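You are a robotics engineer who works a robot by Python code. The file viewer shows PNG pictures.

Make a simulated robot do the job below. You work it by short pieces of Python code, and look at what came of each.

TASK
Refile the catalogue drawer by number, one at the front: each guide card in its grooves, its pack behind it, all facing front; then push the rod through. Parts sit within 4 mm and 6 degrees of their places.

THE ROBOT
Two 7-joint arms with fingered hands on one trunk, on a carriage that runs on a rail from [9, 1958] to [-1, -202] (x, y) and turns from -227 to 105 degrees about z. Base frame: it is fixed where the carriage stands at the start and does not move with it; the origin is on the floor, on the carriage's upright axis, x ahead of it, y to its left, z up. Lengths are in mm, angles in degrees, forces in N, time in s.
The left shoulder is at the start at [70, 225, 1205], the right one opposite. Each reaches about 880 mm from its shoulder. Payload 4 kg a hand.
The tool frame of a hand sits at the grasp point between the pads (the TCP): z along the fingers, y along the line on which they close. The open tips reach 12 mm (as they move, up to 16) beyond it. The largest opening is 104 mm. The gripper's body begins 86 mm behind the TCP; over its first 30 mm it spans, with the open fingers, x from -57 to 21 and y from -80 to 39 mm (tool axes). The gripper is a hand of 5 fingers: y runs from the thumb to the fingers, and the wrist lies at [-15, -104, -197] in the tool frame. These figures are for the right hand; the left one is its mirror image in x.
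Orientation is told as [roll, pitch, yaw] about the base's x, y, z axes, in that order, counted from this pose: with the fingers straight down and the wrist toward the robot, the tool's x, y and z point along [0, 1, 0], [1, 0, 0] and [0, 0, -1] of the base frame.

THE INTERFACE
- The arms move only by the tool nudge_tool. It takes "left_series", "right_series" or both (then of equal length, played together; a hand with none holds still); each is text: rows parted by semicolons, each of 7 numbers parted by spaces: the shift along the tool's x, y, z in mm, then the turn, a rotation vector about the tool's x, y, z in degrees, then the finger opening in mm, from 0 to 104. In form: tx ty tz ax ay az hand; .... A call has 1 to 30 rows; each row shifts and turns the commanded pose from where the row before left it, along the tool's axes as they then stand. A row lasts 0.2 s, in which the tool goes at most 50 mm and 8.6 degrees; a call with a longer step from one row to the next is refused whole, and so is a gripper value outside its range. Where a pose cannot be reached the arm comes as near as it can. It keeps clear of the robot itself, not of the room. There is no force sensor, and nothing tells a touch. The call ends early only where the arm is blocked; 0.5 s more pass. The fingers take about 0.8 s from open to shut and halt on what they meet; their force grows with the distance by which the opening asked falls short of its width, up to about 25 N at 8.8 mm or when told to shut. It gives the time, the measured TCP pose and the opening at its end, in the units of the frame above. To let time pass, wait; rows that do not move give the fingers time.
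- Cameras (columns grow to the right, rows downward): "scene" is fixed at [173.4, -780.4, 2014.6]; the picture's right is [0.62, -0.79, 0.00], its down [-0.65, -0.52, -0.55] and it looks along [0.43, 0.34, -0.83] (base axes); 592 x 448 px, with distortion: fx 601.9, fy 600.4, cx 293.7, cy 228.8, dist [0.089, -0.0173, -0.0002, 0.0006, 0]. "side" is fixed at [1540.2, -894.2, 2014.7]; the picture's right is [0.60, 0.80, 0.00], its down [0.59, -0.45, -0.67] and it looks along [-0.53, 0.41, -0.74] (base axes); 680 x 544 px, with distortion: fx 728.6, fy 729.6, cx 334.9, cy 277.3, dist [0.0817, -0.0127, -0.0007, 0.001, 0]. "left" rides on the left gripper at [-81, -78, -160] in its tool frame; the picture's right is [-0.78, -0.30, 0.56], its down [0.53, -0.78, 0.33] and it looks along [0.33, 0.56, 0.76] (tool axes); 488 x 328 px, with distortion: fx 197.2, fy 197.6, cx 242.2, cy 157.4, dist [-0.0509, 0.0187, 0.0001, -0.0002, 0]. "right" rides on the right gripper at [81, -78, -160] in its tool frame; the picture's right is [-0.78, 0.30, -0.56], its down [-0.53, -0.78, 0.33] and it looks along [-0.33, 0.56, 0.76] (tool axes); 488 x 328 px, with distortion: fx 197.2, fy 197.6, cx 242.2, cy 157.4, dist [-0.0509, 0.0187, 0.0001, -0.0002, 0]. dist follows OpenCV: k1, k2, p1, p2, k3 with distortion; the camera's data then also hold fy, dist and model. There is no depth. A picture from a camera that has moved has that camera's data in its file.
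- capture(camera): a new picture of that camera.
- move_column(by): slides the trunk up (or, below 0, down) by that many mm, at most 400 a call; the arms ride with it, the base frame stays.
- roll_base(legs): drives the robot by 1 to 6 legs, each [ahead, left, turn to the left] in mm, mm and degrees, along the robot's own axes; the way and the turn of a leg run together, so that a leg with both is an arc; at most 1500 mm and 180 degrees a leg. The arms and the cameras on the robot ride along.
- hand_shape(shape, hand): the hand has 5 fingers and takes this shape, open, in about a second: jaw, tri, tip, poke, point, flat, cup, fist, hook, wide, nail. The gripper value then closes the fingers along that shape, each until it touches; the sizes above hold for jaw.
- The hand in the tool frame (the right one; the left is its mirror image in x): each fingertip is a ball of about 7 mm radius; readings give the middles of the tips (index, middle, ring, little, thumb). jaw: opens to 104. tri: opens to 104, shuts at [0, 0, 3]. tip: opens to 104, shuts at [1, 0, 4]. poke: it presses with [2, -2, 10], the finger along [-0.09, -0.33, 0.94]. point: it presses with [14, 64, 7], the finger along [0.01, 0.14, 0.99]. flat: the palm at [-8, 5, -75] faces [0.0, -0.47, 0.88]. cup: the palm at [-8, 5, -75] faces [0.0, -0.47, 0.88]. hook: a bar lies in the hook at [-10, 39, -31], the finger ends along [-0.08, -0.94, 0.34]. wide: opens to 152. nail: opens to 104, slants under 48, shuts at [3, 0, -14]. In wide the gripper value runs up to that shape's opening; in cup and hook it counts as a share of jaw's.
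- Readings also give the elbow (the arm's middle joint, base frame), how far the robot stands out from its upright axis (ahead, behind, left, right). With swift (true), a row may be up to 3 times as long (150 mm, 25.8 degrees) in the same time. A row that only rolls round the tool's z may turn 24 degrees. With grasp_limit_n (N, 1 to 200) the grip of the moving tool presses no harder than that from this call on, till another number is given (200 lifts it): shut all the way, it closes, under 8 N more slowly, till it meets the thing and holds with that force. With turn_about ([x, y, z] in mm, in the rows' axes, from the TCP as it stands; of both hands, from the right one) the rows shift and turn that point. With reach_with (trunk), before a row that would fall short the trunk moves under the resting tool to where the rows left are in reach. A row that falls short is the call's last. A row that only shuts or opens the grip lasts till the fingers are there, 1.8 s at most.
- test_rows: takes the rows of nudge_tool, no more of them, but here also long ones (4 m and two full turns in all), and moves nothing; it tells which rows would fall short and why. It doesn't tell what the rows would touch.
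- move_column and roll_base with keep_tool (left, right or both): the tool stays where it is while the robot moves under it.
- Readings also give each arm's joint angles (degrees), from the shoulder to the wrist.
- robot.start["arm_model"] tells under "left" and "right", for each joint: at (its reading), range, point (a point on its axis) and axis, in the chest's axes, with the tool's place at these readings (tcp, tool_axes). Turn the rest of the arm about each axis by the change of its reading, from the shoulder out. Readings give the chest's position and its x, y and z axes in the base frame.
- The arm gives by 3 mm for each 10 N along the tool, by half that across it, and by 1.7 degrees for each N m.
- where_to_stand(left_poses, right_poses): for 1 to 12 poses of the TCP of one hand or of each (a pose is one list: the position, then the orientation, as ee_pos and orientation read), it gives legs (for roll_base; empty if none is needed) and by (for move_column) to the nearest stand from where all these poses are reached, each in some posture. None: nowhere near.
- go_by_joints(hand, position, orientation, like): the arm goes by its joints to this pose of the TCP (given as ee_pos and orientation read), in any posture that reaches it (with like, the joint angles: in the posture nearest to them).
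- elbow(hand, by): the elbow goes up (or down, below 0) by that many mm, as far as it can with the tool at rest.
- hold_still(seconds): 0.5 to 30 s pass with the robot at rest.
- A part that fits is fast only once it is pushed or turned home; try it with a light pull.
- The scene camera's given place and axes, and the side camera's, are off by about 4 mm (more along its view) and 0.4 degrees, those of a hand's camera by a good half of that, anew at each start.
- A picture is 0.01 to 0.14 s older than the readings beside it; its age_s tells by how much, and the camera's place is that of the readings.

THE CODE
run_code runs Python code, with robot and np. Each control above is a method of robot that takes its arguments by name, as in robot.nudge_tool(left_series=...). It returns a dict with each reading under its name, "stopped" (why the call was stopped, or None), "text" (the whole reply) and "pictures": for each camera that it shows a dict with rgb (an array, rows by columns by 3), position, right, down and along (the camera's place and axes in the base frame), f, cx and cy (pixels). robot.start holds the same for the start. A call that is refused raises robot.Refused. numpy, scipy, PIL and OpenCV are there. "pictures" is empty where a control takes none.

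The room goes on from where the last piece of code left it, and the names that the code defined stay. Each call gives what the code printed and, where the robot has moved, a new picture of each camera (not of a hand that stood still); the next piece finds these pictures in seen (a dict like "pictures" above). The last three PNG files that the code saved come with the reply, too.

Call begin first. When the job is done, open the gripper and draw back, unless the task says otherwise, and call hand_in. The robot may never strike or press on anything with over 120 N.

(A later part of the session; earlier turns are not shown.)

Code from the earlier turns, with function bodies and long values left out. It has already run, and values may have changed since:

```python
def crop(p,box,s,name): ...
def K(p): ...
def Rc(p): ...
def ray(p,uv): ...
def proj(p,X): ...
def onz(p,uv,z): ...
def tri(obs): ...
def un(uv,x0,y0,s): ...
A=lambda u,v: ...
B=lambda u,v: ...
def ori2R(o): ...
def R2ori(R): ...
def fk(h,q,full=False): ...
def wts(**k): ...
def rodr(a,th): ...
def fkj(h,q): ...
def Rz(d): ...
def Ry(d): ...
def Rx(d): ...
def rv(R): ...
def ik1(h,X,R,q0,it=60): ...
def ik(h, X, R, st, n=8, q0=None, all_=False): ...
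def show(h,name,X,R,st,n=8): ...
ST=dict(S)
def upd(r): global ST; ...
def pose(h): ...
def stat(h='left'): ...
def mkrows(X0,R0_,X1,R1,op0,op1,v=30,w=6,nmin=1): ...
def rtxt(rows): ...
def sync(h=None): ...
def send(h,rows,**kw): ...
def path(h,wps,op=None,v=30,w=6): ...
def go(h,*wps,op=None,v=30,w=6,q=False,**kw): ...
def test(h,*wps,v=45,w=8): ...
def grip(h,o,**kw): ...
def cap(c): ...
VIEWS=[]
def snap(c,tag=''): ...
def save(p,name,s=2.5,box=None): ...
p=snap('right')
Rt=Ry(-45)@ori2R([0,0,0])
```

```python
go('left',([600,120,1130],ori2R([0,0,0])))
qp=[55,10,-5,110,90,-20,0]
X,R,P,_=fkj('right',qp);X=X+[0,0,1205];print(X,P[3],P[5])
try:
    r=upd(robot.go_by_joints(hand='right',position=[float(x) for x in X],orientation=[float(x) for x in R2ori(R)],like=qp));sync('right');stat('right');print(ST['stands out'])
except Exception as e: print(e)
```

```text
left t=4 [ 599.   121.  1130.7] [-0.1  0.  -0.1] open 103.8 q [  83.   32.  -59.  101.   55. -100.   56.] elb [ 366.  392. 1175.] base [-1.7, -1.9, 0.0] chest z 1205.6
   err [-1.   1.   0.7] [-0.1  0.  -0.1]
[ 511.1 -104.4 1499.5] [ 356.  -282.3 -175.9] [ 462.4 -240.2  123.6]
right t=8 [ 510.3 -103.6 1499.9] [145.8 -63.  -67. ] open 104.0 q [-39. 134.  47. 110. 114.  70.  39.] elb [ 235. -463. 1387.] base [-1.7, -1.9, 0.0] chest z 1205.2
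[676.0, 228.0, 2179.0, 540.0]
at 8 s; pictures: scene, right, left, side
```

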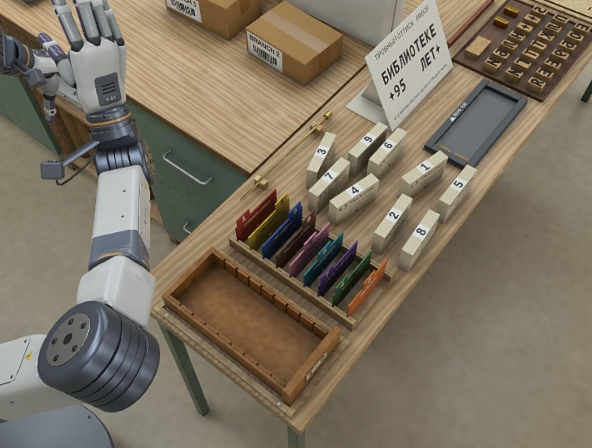

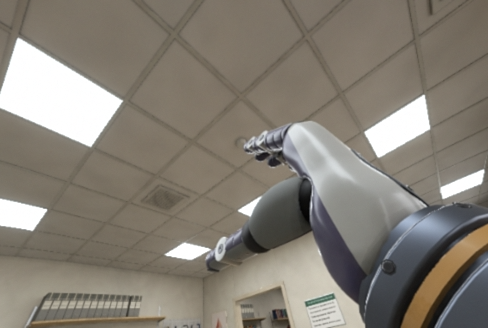

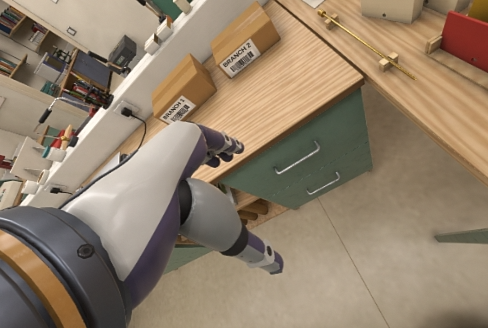

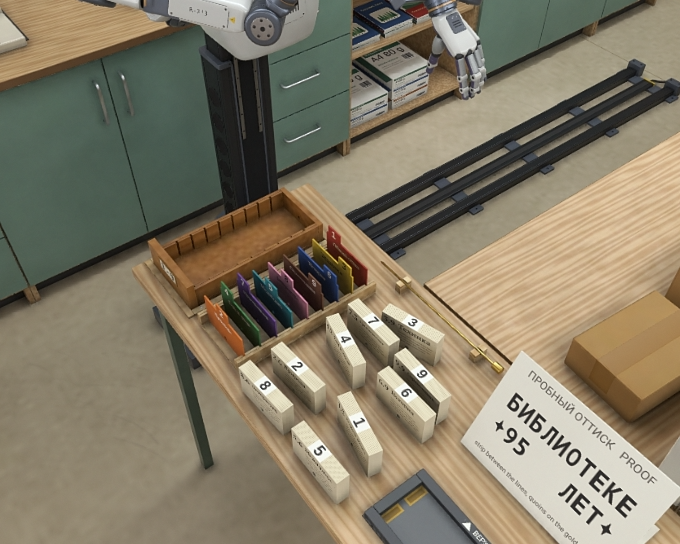

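```python
r=upd(robot.elbow(hand='right',by=-360));print(r['text']);sync('right')
```

```text
time_s: 9.3
left_ee_pos: [599.1, 120.9, 1130.8]
left_orientation: [0.0, 0.0, -0.1]
left_opening: 103.8
left_shape: jaw
left_fingertips: [[-5.5, 58.0, 3.1], [11.1, 59.1, 3.9], [28.1, 59.3, 0.3], [42.9, 56.2, -18.7], [-0.3, -58.9, 1.8]]
left_joint angles: [82.8, 31.5, -58.6, 100.8, 54.5, -100.0, 55.6]
left_elbow: [367.8, 387.7, 1177.4]
right_ee_pos: [509.5, -104.8, 1499.7]
right_orientation: [145.7, -63.1, -66.7]
right_opening: 104.0
right_shape: jaw
right_fingertips: [[5.5, 58.1, 3.9], [-11.0, 59.0, 4.2], [-27.7, 59.2, -0.5], [-43.7, 57.5, -18.6], [0.2, -58.7, 2.6]]
right_joint angles: [-66.0, 125.4, 82.2, 109.9, 104.8, 50.3, 31.7]
right_elbow: [267.9, -489.4, 1288.9]
right hand out of reach, approached as far as the arm can: row 1
trunk travel left (down, up): [-700.0, 240.0]
robot x, y, heading: [-1.7, -1.9, 0.0]
stands out: [675.0, 228.0, 2179.0, 561.0]
chest position: [0.4, 1.3, 1204.1]
chest axes: [[1.0, 0.0, 0.0], [0.0, 1.0, -0.0001], [0.0, 0.0001, 1.0]]
at 9 s; pictures: scene, side
```

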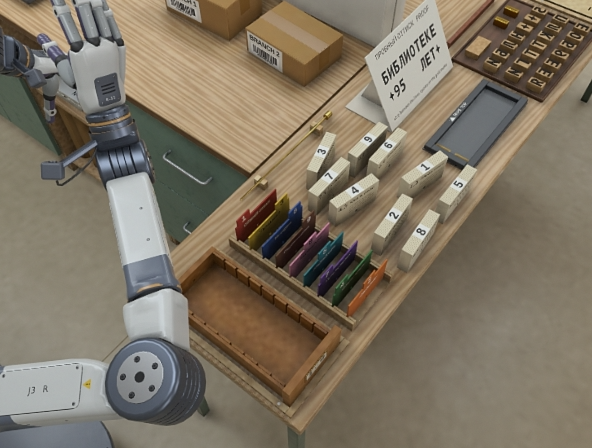

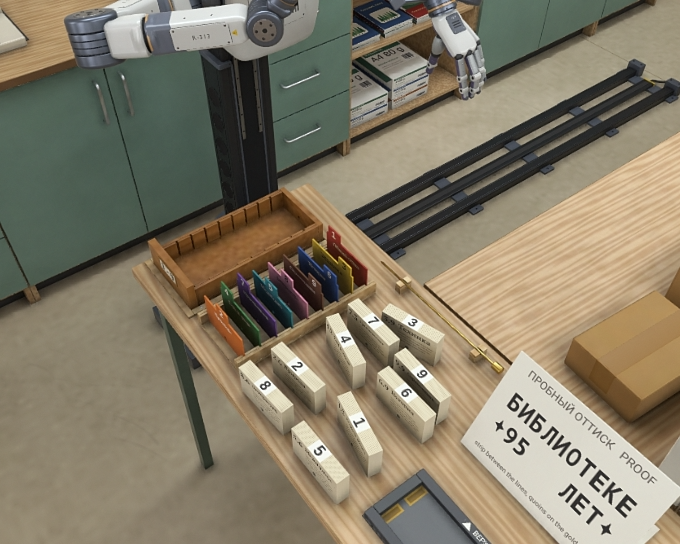

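```python
def jpath(h,qs,z=1205):
    for a,b in zip(qs[:-1],qs[1:]):
        for t in np.linspace(0,1,4):
            q=np.array(a)*(1-t)+np.array(b)*t;X,R,P,_=fkj(h,q);print(q.round(0),'tcp',(X+[0,0,z]).round(0),'wr',(P[5]+[0,0,z]).round(0),'el',(P[3]+[0,0,z]).round(0))
        print()
qs=[ST['right_joint angles'],[-20,100,20,100,100,10,20],[0,65,10,80,100,0,20],[0,35,10,50,100,0,20],[-5,18,10,35,100,0,20]]
jpath('right',qs)
```

```text
[-66. 125.  82. 110. 105.  50.  32.] tcp [ 511. -105. 1502.] wr [ 462. -241. 1331.] el [ 266. -491. 1289.]
[-51. 117.  61. 107. 103.  37.  28.] tcp [ 584. -182. 1441.] wr [ 466. -331. 1324.] el [ 207. -520. 1305.]
[-35. 108.  41. 103. 102.  23.  24.] tcp [ 630. -308. 1364.] wr [ 450. -427. 1301.] el [ 152. -543. 1294.]
[-20. 100.  20. 100. 100.  10.  20.] tcp [ 636. -428. 1257.] wr [ 426. -504. 1253.] el [ 110. -559. 1260.]

[-20. 100.  20. 100. 100.  10.  20.] tcp [ 636. -428. 1257.] wr [ 426. -504. 1253.] el [ 110. -559. 1260.]
[-13.  88.  17.  93. 100.   7.  20.] tcp [ 628. -532. 1231.] wr [ 408. -569. 1215.] el [  88. -565. 1196.]
[ -7.  77.  13.  87. 100.   3.  20.] tcp [ 619. -606. 1173.] wr [ 396. -611. 1155.] el [  81. -557. 1129.]
[  0.  65.  10.  80. 100.   0.  20.] tcp [ 620. -640. 1093.] wr [ 397. -626. 1082.] el [  90. -535. 1064.]

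[  0.  65.  10.  80. 100.   0.  20.] tcp [ 620. -640. 1093.] wr [ 397. -626. 1082.] el [  90. -535. 1064.]
[  0.  55.  10.  70. 100.   0.  20.] tcp [ 597. -687.  967.] wr [ 379. -640.  981.] el [  90. -505. 1013.]
[  0.  45.  10.  60. 100.   0.  20.] tcp [ 560. -694.  825.] wr [ 353. -626.  874.] el [  90. -468.  967.]
[  0.  35.  10.  50. 100.   0.  20.] tcp [ 508. -659.  680.] wr [ 318. -583.  771.] el [  90. -423.  928.]

[  0.  35.  10.  50. 100.   0.  20.] tcp [ 508. -659.  680.] wr [ 318. -583.  771.] el [  90. -423.  928.]
[ -2.  29.  10.  45. 100.   0.  20.] tcp [ 460. -617.  594.] wr [ 284. -544.  712.] el [  81. -395.  910.]
[ -3.  24.  10.  40. 100.   0.  20.] tcp [ 404. -564.  517.] wr [ 246. -498.  661.] el [  72. -365.  894.]
[ -5.  18.  10.  35. 100.   0.  20.] tcp [ 343. -499.  451.] wr [ 204. -446.  618.] el [  62. -333.  882.]
at 9 s; pictures: none, as the robot has not moved
```

```python
qs=[ST['right_joint angles'],[-20,100,20,100,100,10,20],[-15,70,10,75,100,0,20],[-25,50,10,55,100,0,20],[-22,30,10,48,100,0,20],[-18,14,10,42,100,0,20]]
jpath('right',qs[1:])
def gojq(h,q):
    X,R,P,_=fkj(h,q);Rb=Rz(ST['robot x, y, heading'][2]);X=Rb@X+ST['chest position'];R=Rb@R
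    r=upd(robot.go_by_joints(hand=h,position=[float(x) for x in X],orientation=[float(x) for x in R2ori(R)],like=[float(x) for x in q]));sync(h);stat(h);return r
for q in qs[1:3]: gojq('right',q)
```

```text
[-20. 100.  20. 100. 100.  10.  20.] tcp [ 636. -428. 1257.] wr [ 426. -504. 1253.] el [ 110. -559. 1260.]
[-18.  90.  17.  92. 100.   7.  20.] tcp [ 632. -543. 1191.] wr [ 410. -576. 1195.] el [  90. -565. 1204.]
[-17.  80.  13.  83. 100.   3.  20.] tcp [ 607. -634. 1095.] wr [ 385. -629. 1118.] el [  73. -561. 1147.]
[-15.  70.  10.  75. 100.   0.  20.] tcp [ 568. -691.  975.] wr [ 353. -660. 1027.] el [  60. -546. 1091.]

[-15.  70.  10.  75. 100.   0.  20.] tcp [ 568. -691.  975.] wr [ 353. -660. 1027.] el [  60. -546. 1091.]
[-18.  63.  10.  68. 100.   0.  20.] tcp [ 510. -729.  873.] wr [ 308. -675.  952.] el [  42. -530. 1057.]
[-22.  57.  10.  62. 100.   0.  20.] tcp [ 433. -751.  772.] wr [ 250. -679.  878.] el [  20. -511. 1027.]
[-25.  50.  10.  55. 100.   0.  20.] tcp [ 337. -754.  675.] wr [ 180. -669.  810.] el [  -3. -488. 1001.]

[-25.  50.  10.  55. 100.   0.  20.] tcp [ 337. -754.  675.] wr [ 180. -669.  810.] el [  -3. -488. 1001.]
[-24.  43.  10.  53. 100.   0.  20.] tcp [ 305. -719.  618.] wr [ 156. -636.  763.] el [ -12. -461.  973.]
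[-23.  37.  10.  50. 100.   0.  20.] tcp [ 276. -673.  563.] wr [ 135. -595.  718.] el [ -18. -431.  948.]
[-22.  30.  10.  48. 100.   0.  20.] tcp [ 250. -617.  512.] wr [ 117. -546.  678.] el [ -21. -398.  926.]

[-22.  30.  10.  48. 100.   0.  20.] tcp [ 250. -617.  512.] wr [ 117. -546.  678.] el [ -21. -398.  926.]
[-21.  25.  10.  46. 100.   0.  20.] tcp [ 238. -565.  477.] wr [ 109. -503.  649.] el [ -20. -370.  910.]
[-19.  19.  10.  44. 100.   0.  20.] tcp [ 228. -508.  445.] wr [ 104. -456.  623.] el [ -17. -341.  897.]
[-18.  14.  10.  42. 100.   0.  20.] tcp [ 222. -446.  418.] wr [ 101. -405.  602.] el [ -13. -311.  886.]

right t=12 [ 636.3 -425.9 1256. ] [ 38.4 -55.6 -16.8] open 104.0 q [-19. 101.  19. 100. 100.  11.  20.] elb [ 110. -557. 1262.] base [-1.7, -1.9, 0.0] chest z 1202.9
right t=13 [ 568.7 -690.3  973.8] [ 53.  -25.2 -58. ] open 104.0 q [-14.  69.  11.  75. 105.  -1.  14.] elb [  59. -545. 1081.] base [-1.7, -1.9, 0.0] chest z 1203.0
at 13 s; pictures: scene, right, side
```

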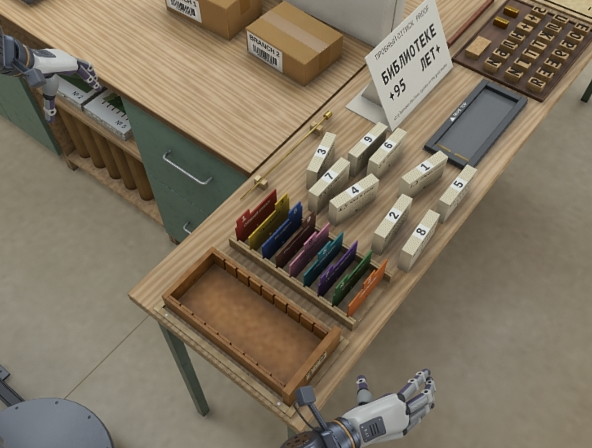

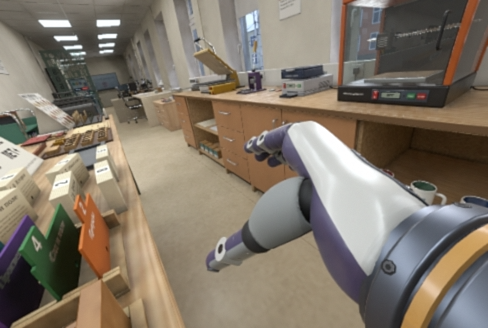

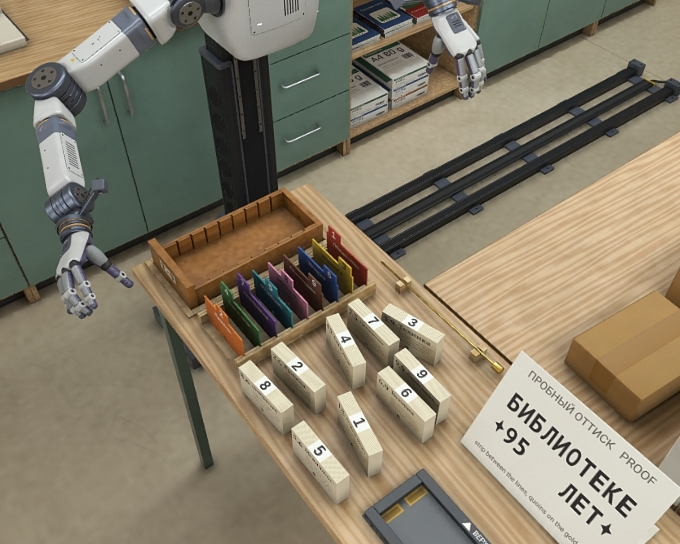

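```python
qs=[ST['right_joint angles'],[-22,72,10,62,100,0,20],[-28,50,10,50,100,0,20],[-15,25,0,42,100,0,20],[2,4,-15,32,100,0,20]]
jpath('right',qs)
for q in qs[1:]: gojq('right',q)
print(ST['stands out'])
```

```text
[-14.  69.  11.  75. 105.  -1.  14.] tcp [ 568. -690.  974.] wr [ 353. -659. 1026.] el [  60. -543. 1084.]
[-17.  70.  11.  71. 103.  -1.  16.] tcp [ 545. -728.  948.] wr [ 336. -681. 1013.] el [  56. -545. 1090.]
[-19.  71.  10.  66. 102.  -0.  18.] tcp [ 518. -765.  926.] wr [ 317. -703. 1003.] el [  53. -547. 1097.]
[-22.  72.  10.  62. 100.   0.  20.] tcp [ 488. -801.  908.] wr [ 297. -724.  996.] el [  50. -549. 1103.]

[-22.  72.  10.  62. 100.   0.  20.] tcp [ 488. -801.  908.] wr [ 297. -724.  996.] el [  50. -549. 1103.]
[-24.  65.  10.  58. 100.   0.  20.] tcp [ 424. -809.  819.] wr [ 249. -722.  927.] el [  30. -534. 1067.]
[-26.  57.  10.  54. 100.   0.  20.] tcp [ 352. -803.  732.] wr [ 195. -708.  861.] el [   9. -513. 1034.]
[-28.  50.  10.  50. 100.   0.  20.] tcp [ 271. -780.  650.] wr [ 136. -683.  800.] el [ -14. -488. 1005.]

[-28.  50.  10.  50. 100.   0.  20.] tcp [ 271. -780.  650.] wr [ 136. -683.  800.] el [ -14. -488. 1005.]
[-24.  42.   7.  47. 100.   0.  20.] tcp [ 256. -709.  573.] wr [ 126. -626.  735.] el [ -13. -453.  966.]
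[-19.  33.   3.  45. 100.   0.  20.] tcp [ 257. -619.  505.] wr [ 129. -556.  677.] el [  -5. -413.  931.]
[-15.  25.   0.  42. 100.   0.  20.] tcp [ 271. -514.  452.] wr [ 143. -475.  631.] el [  10. -369.  902.]

[-15.  25.   0.  42. 100.   0.  20.] tcp [ 271. -514.  452.] wr [ 143. -475.  631.] el [  10. -369.  902.]
[ -9.  18.  -5.  39. 100.   0.  20.] tcp [ 309. -406.  421.] wr [ 177. -394.  601.] el [  37. -328.  882.]
[ -4.  11. -10.  35. 100.   0.  20.] tcp [ 352. -292.  409.] wr [ 217. -310.  587.] el [  68. -286.  870.]
[  2.   4. -15.  32. 100.   0.  20.] tcp [ 396. -177.  418.] wr [ 258. -224.  588.] el [ 101. -243.  866.]

right t=14 [ 488.5 -798.6  905.9] [ 40.5 -22.7 -64.9] open 104.0 q [-23.  73.   9.  62. 104.   1.  18.] elb [  50. -552. 1110.] base [-1.7, -1.9, 0.0] chest z 1203.0
right t=16 [ 271.  -778.8  647.8] [ 33.9  -2.9 -83. ] open 104.0 q [-28.  50.  10.  50. 100.  -0.  20.] elb [ -14. -486. 1004.] base [-1.7, -1.9, 0.0] chest z 1203.0
right t=18 [ 272.9 -513.6  450.6] [ 35.9  21.6 -89.4] open 104.0 q [-15.  22.   7.  42.  91.  -3.  21.] elb [  11. -355.  897.] base [-1.7, -1.9, 0.0] chest z 1202.8
right t=19 [ 397.  -176.   415.8] [ 43.   41.8 -75.9] open 104.0 q [  2.   2.  -8.  31. 101.  -2.  12.] elb [  99. -233.  864.] base [-1.7, -1.9, 0.0] chest z 1204.4
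[675.0, 228.0, 2179.0, 422.0]
at 19 s; pictures: scene, right, side
```

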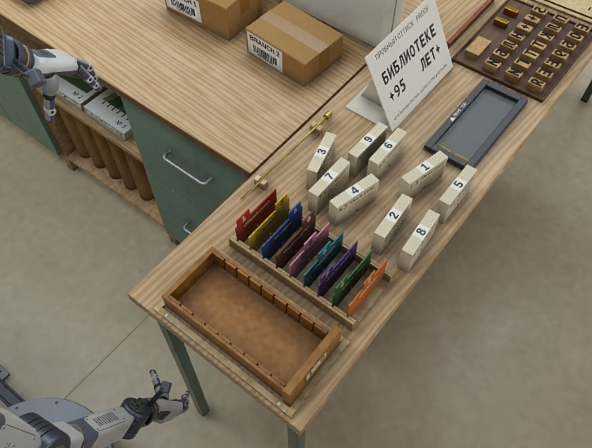

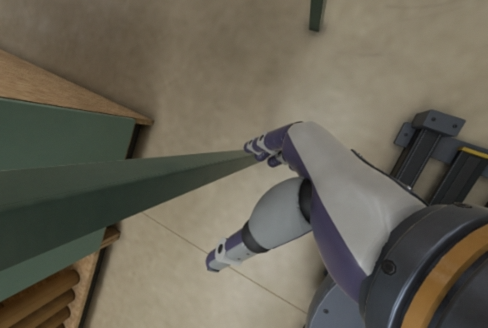

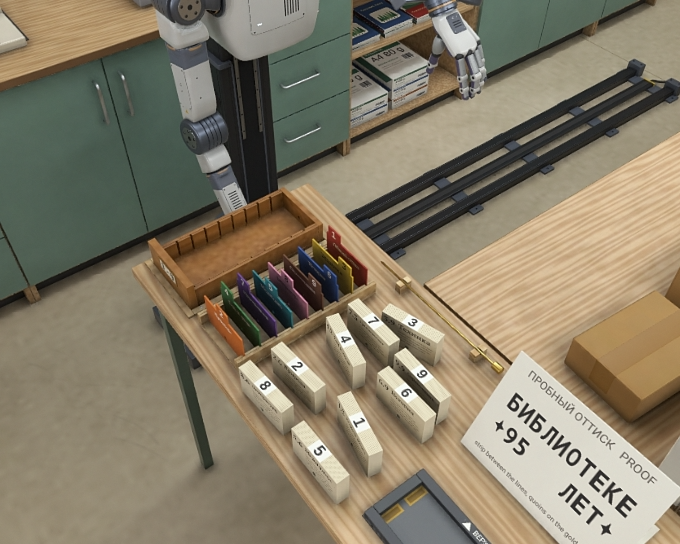

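```python
X,R=pose('right');print('cam',X+R@[81,-78,-160],'thumb',X+R@[0,-60,0])
q=[-4,2,-8,24,101,-2,12];X,R,P,_=fkj('right',q);print(X,P)
gojq('right',q);print(ST['stands out'])
save(cap('side'),'a.png',2,(0,0,480,330))
```

```text
cam [ 362.4 -243.1  596.2] thumb [ 386.1 -132.6  455.8]
[ 251.9 -185.7 -845.5] [[  70.  -155.     0. ]
 [  70.  -225.     0. ]
 [  62.9 -228.6 -101.7]
 [  66.1 -234.  -340.5]
 [  82.1 -234.4 -443.5]
 [ 155.6 -229.  -648.2]
 [ 174.3 -225.7 -699.9]]
right t=20 [ 250.7 -185.2  359.8] [ 25.5  42.5 -87.6] open 104.0 q [-4.  2. -9. 25. 98. -2. 16.] elb [  62. -235.  860.] base [-1.7, -1.9, 0.0] chest z 1204.5
[676.0, 228.0, 2179.0, 422.0]
at 20 s; pictures: scene, right, side, a.png
```

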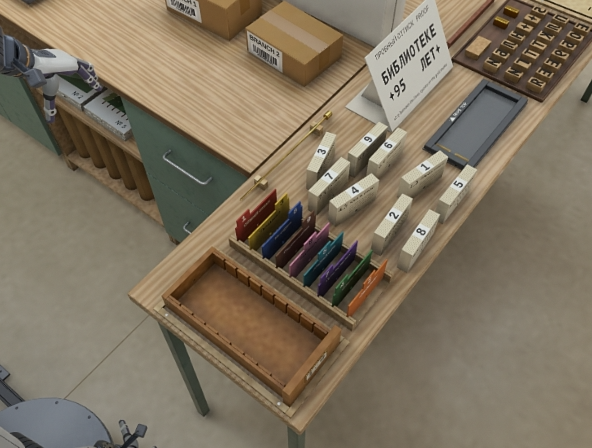

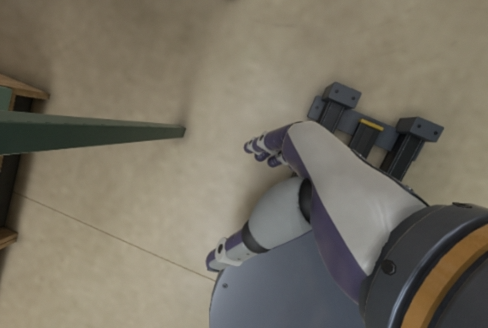

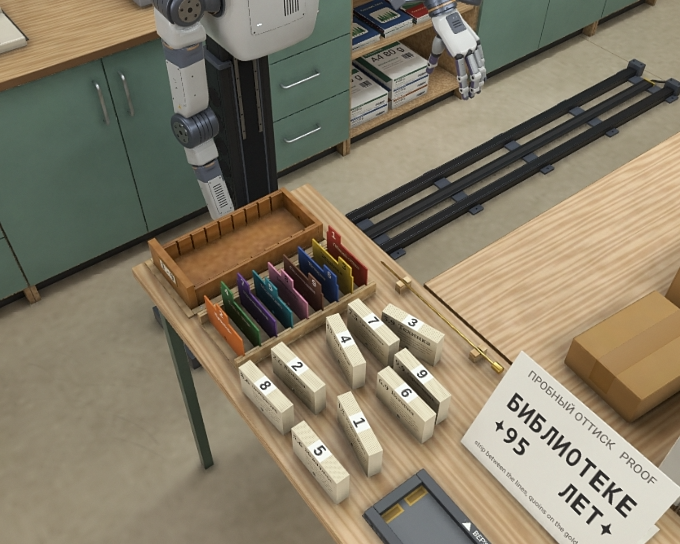

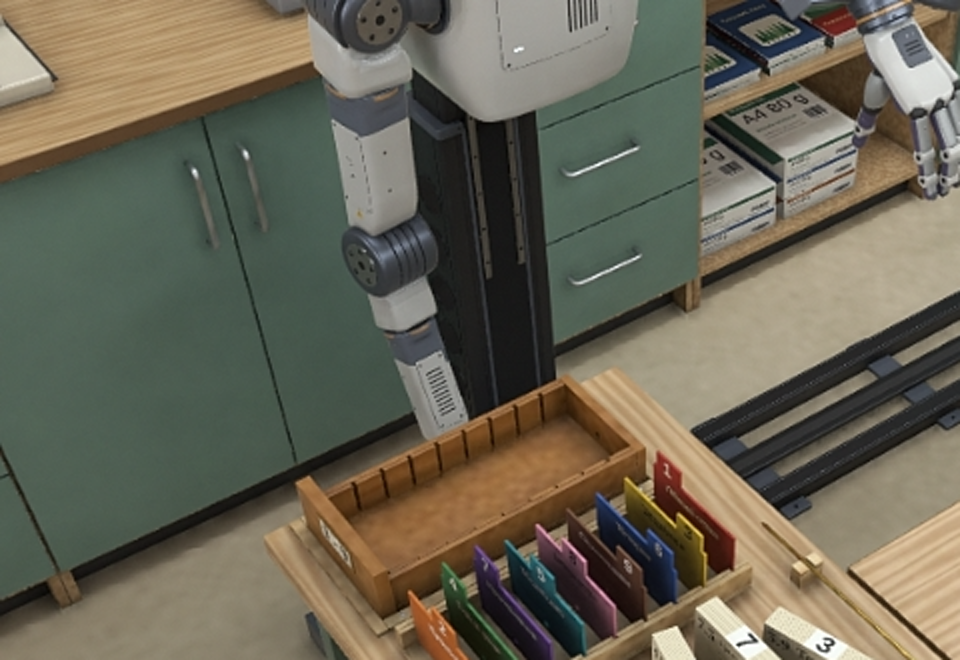

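```python
def base_to(y,hd,keep=None):
    x0,y0,h0=ST['robot x, y, heading'];kw={'keep_tool':keep} if keep else {}
    legs=[]
    if abs(y-y0)>8:
        d=Rz(h0).T@np.array([(y-y0)*10/2160,y-y0,0]);legs.append([float(d[0]),float(d[1]),0.])
    if abs(hd-h0)>1: legs.append([0.,0.,float(hd-h0)])
    if legs:
        r=upd(robot.roll_base(legs=legs,**kw));sync()
        print([l for l in r['text'].split('\n') if ':' not in l or 'leg' in l]);stat('left')
def col_to(z,keep=None):
    kw={'keep_tool':keep} if keep else {}
    r=upd(robot.move_column(by=float(z-ST['chest position'][2]),**kw));sync();stat('left')
base_to(-200,-45)
```

```text
[]
left t=24 [ 501.8 -546.8 1130.4] [  0.    0.1 -46. ] open 103.8 q [  83.   32.  -59.  101.   54. -100.   56.] elb [ 533. -196. 1178.] base [1.2, -200.5, -46.2] chest z 1202.1
at 24 s; pictures: scene, right, left, side
```

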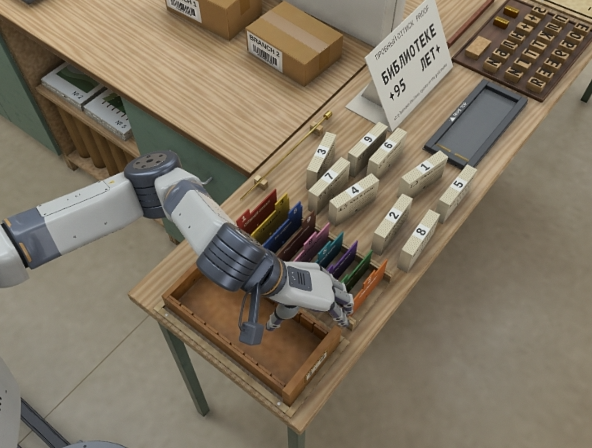

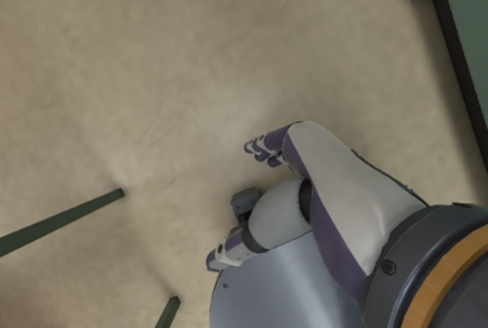

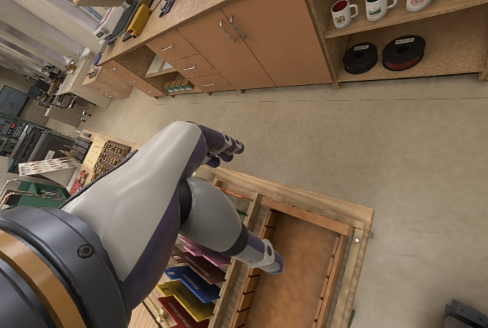

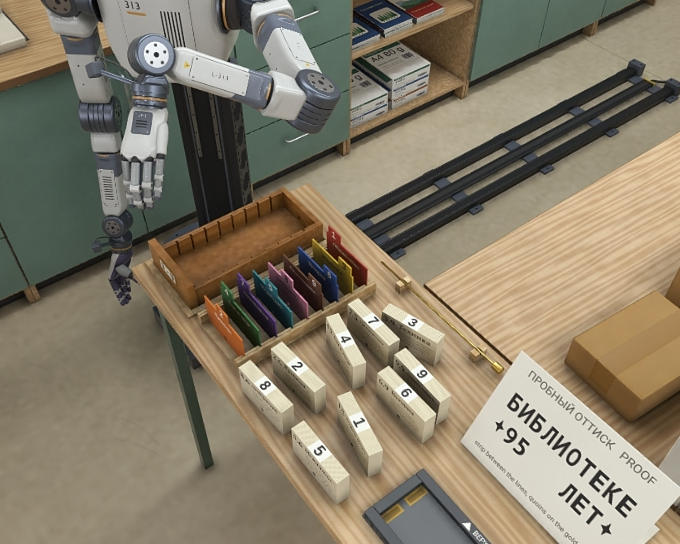

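```python
VIEWS.clear()
Rg=ori2R([0,0,-90])
test('left',([580,-480,1050],Rg),([580,-480,965],Rg),([580,-380,965],Rg),([580,-300,965],Rg))
go('left',([580,-480,1050],Rg),([580,-480,965],Rg));robot.hold_still(seconds=0.5);save(snap('left'),'a.png',3)
go('left',([580,-380,965],Rg));save(snap('left'),'b.png',3)
go('left',([580,-300,965],Rg));save(snap('left'),'c.png',3)
```

```text
every row is in reach
left fingertips at the last pose, as now bent (base frame): [[575.0, -358.0, 962.0], [592.0, -359.0, 961.0], [609.0, -360.0, 965.0], [624.0, -357.0, 984.0], [581.0, -241.0, 963.0]]
left t=27 [ 581.6 -481.4  965.2] [  0.1   0.1 -89.8] open 103.8 q [ 60.  50. -54.  94.  77. -66.  -8.] elb [ 532.  -69. 1098.] base [1.2, -200.5, -46.2] chest z 1202.1
   err [ 1.6 -1.4  0.2] [ 0.1 -0.1  0.2]
left t=28 [ 581.8 -378.3  966.9] [  0.2  -0.2 -89.7] open 103.8 q [ 51.  67. -49. 106.  85. -62. -12.] elb [ 514.   32. 1123.] base [1.2, -200.5, -46.2] chest z 1202.1
   err [1.8 1.7 1.9] [-0.2 -0.2  0.3]
left t=30 [ 581.1 -297.8  966. ] [  0.    0.  -89.8] open 103.8 q [ 43.  83. -47. 112.  96. -53. -21.] elb [ 484.  106. 1176.] base [1.2, -200.5, -46.2] chest z 1203.0
   err [1.1 2.2 1. ] [0.  0.  0.2]
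at 30 s; pictures: scene, left, side, a.png, b.png, c.png
```

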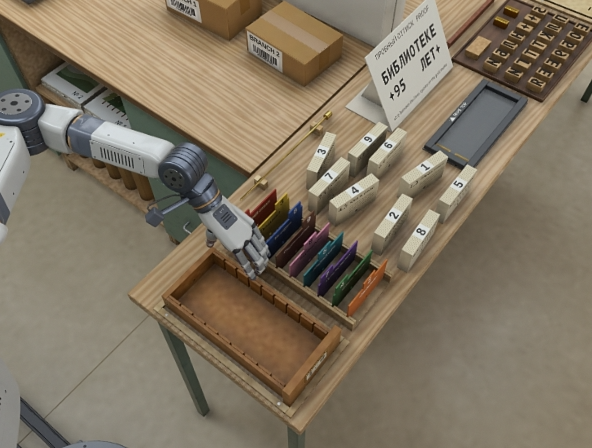

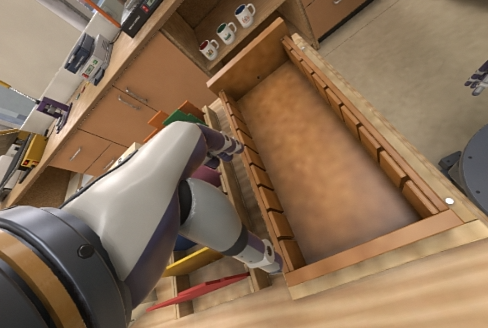

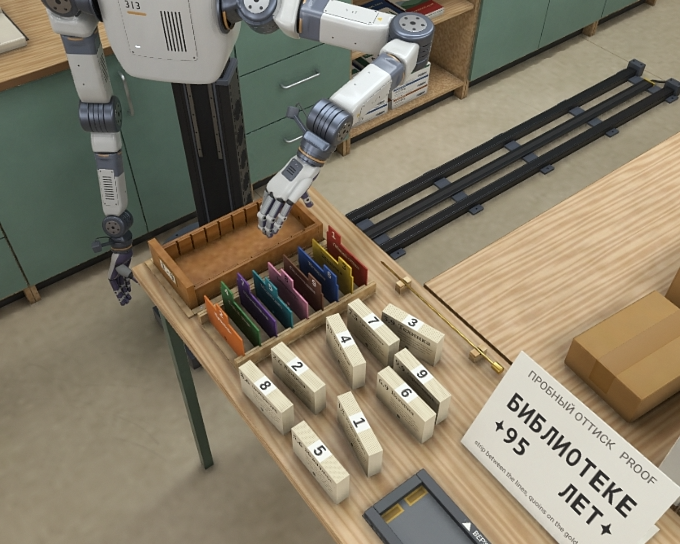

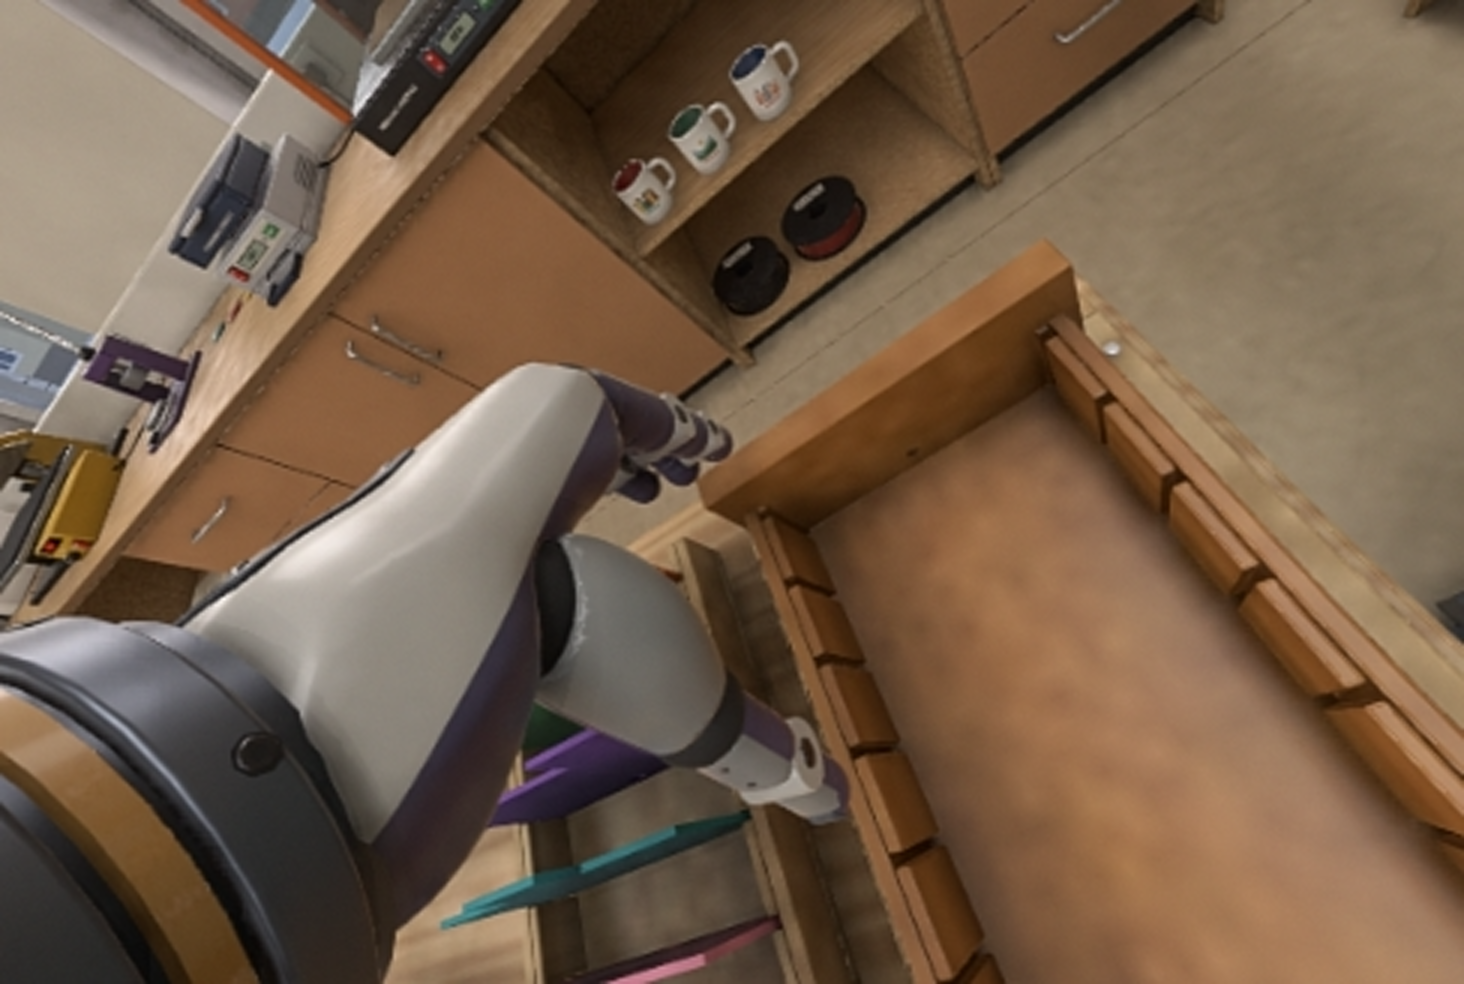

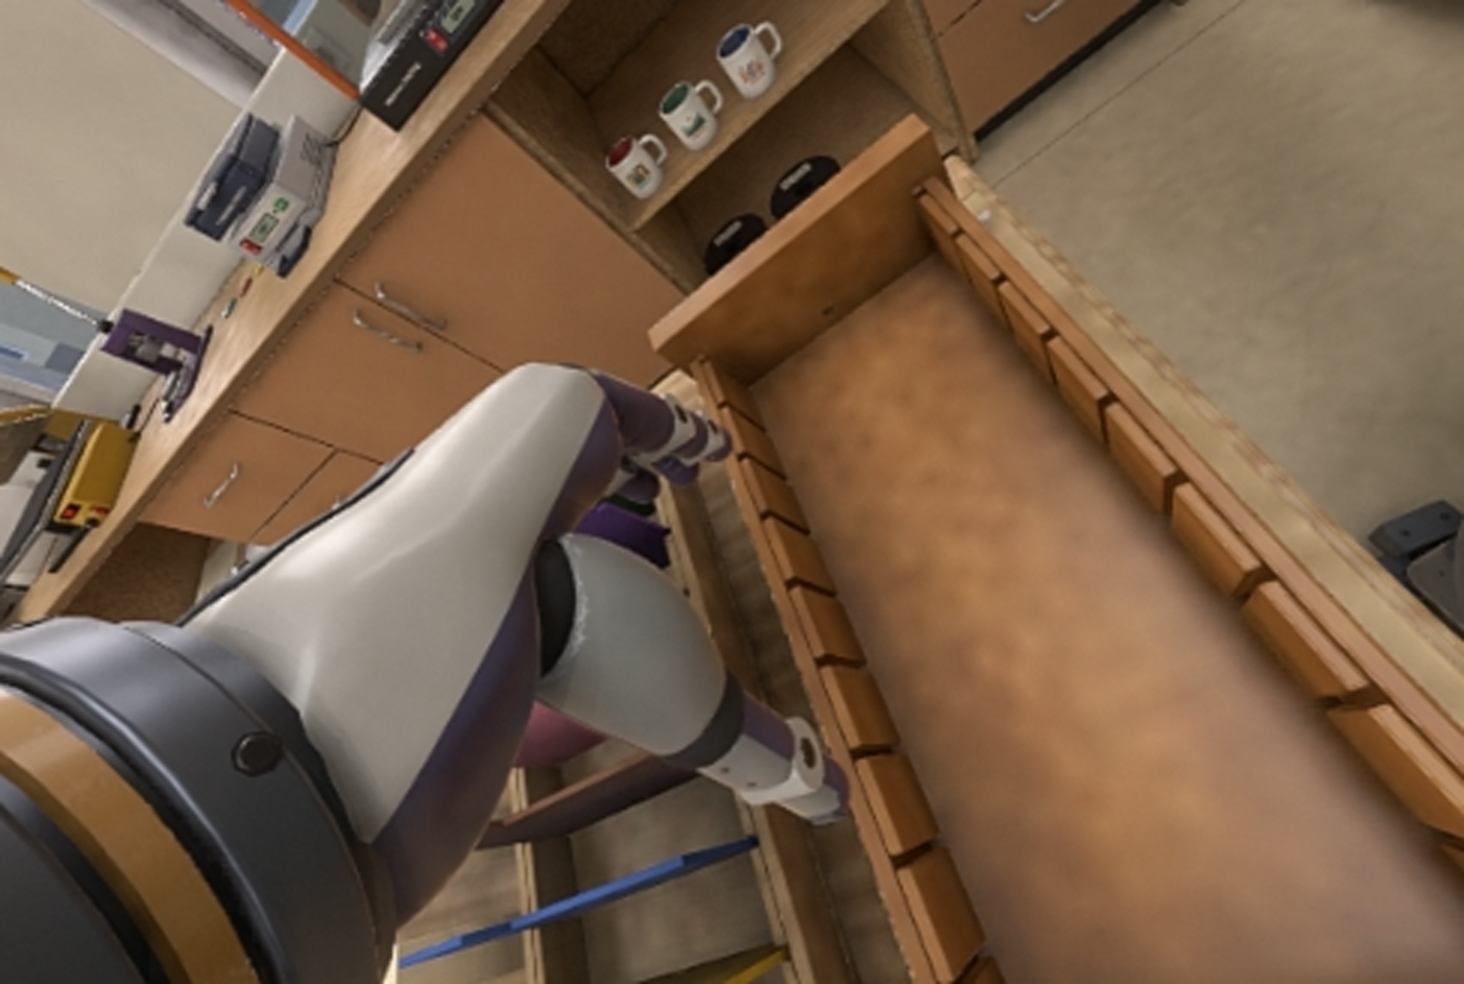

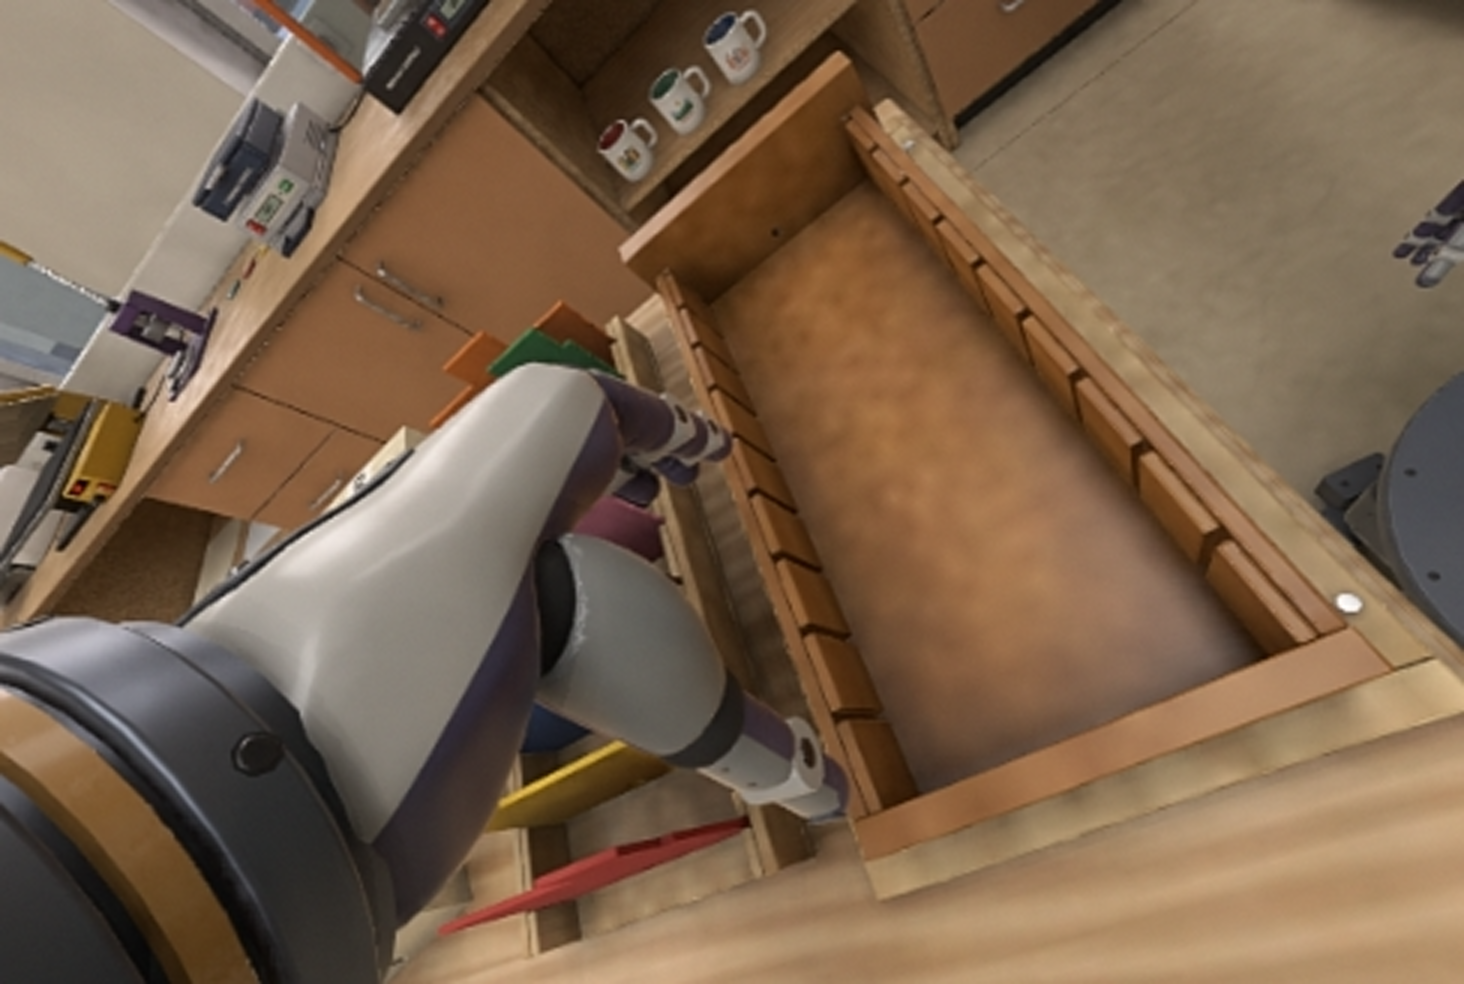

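```python
def look(X,R,name=None,via=None,s=3):
    wps=([via] if via else [])+[(X,R)]
    go('left',*wps,q=True);upd(robot.hold_still(seconds=0.5));p=snap('left');stat('left')
    if name: save(p,name,s)
    return p
look([570,-380,985],ori2R([0,0,-45]))
look([570,-400,985],ori2R([0,0,0]),'a.png')
look([580,-290,985],ori2R([0,0,0]))
look([580,-280,1060],ori2R([0,0,0]))
look([760,-250,1010],ori2R([0,0,0]),'b.png',via=([740,-250,1060],ori2R([0,0,0])))
look([760,-380,1010],ori2R([0,0,-20]))
look([740,-400,1010],ori2R([0,0,-70]))
look([780,-300,1010],ori2R([0,0,-90]),'c.png')
```

```text
left t=32 [ 571.6 -379.2  984.4] [  0.2  -0.2 -45.2] open 103.8 q [ 52.  65. -50. 121.  51. -78.  50.] elb [ 523.   18. 1113.] base [1.2, -200.5, -46.2] chest z 1204.5
left t=35 [ 571.2 -401.2  984.4] [-0.4  0.   0.1] open 103.8 q [  59.   47.  -55.  115.   36. -114.   91.] elb [ 529.  -84. 1088.] base [1.2, -200.5, -46.2] chest z 1202.5
left t=37 [ 579.7 -289.1  985.7] [-0.2 -0.1  0.1] open 103.8 q [  54.   69.  -54.  129.   44. -104.   93.] elb [ 515.   39. 1136.] base [1.2, -200.5, -46.2] chest z 1204.0
left t=38 [ 578.6 -280.1 1060.1] [-0.3 -0.1  0. ] open 103.8 q [  62.   70.  -47.  129.   54. -112.   88.] elb [ 522.   36. 1153.] base [1.2, -200.5, -46.2] chest z 1204.0
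left t=41 [ 760.4 -250.7 1009.4] [ 0.2 -0.2  0. ] open 103.8 q [ 58.  71. -49.  97.  47. -86.  65.] elb [ 516.   45. 1149.] base [1.2, -200.5, -46.2] chest z 1204.1
left t=43 [ 760.6 -379.5 1009.5] [  0.2   0.  -20. ] open 103.8 q [ 66.  55. -53.  84.  46. -80.  48.] elb [ 539.  -49. 1128.] base [1.2, -200.5, -46.2] chest z 1204.1
left t=45 [ 739.8 -400.9 1011.3] [ -0.1  -0.1 -70.3] open 103.8 q [ 66.  55. -49.  75.  79. -69. -13.] elb [ 540.  -45. 1129.] base [1.2, -200.5, -46.2] chest z 1204.1
left t=47 [ 783.1 -301.6 1009.2] [  0.1  -0.2 -90. ] open 103.8 q [ 65.  59. -43.  58.  95. -81. -52.] elb [ 538.  -21. 1137.] base [1.2, -200.5, -46.2] chest z 1204.0
at 47 s; pictures: scene, left, side, a.png, b.png, c.png
```

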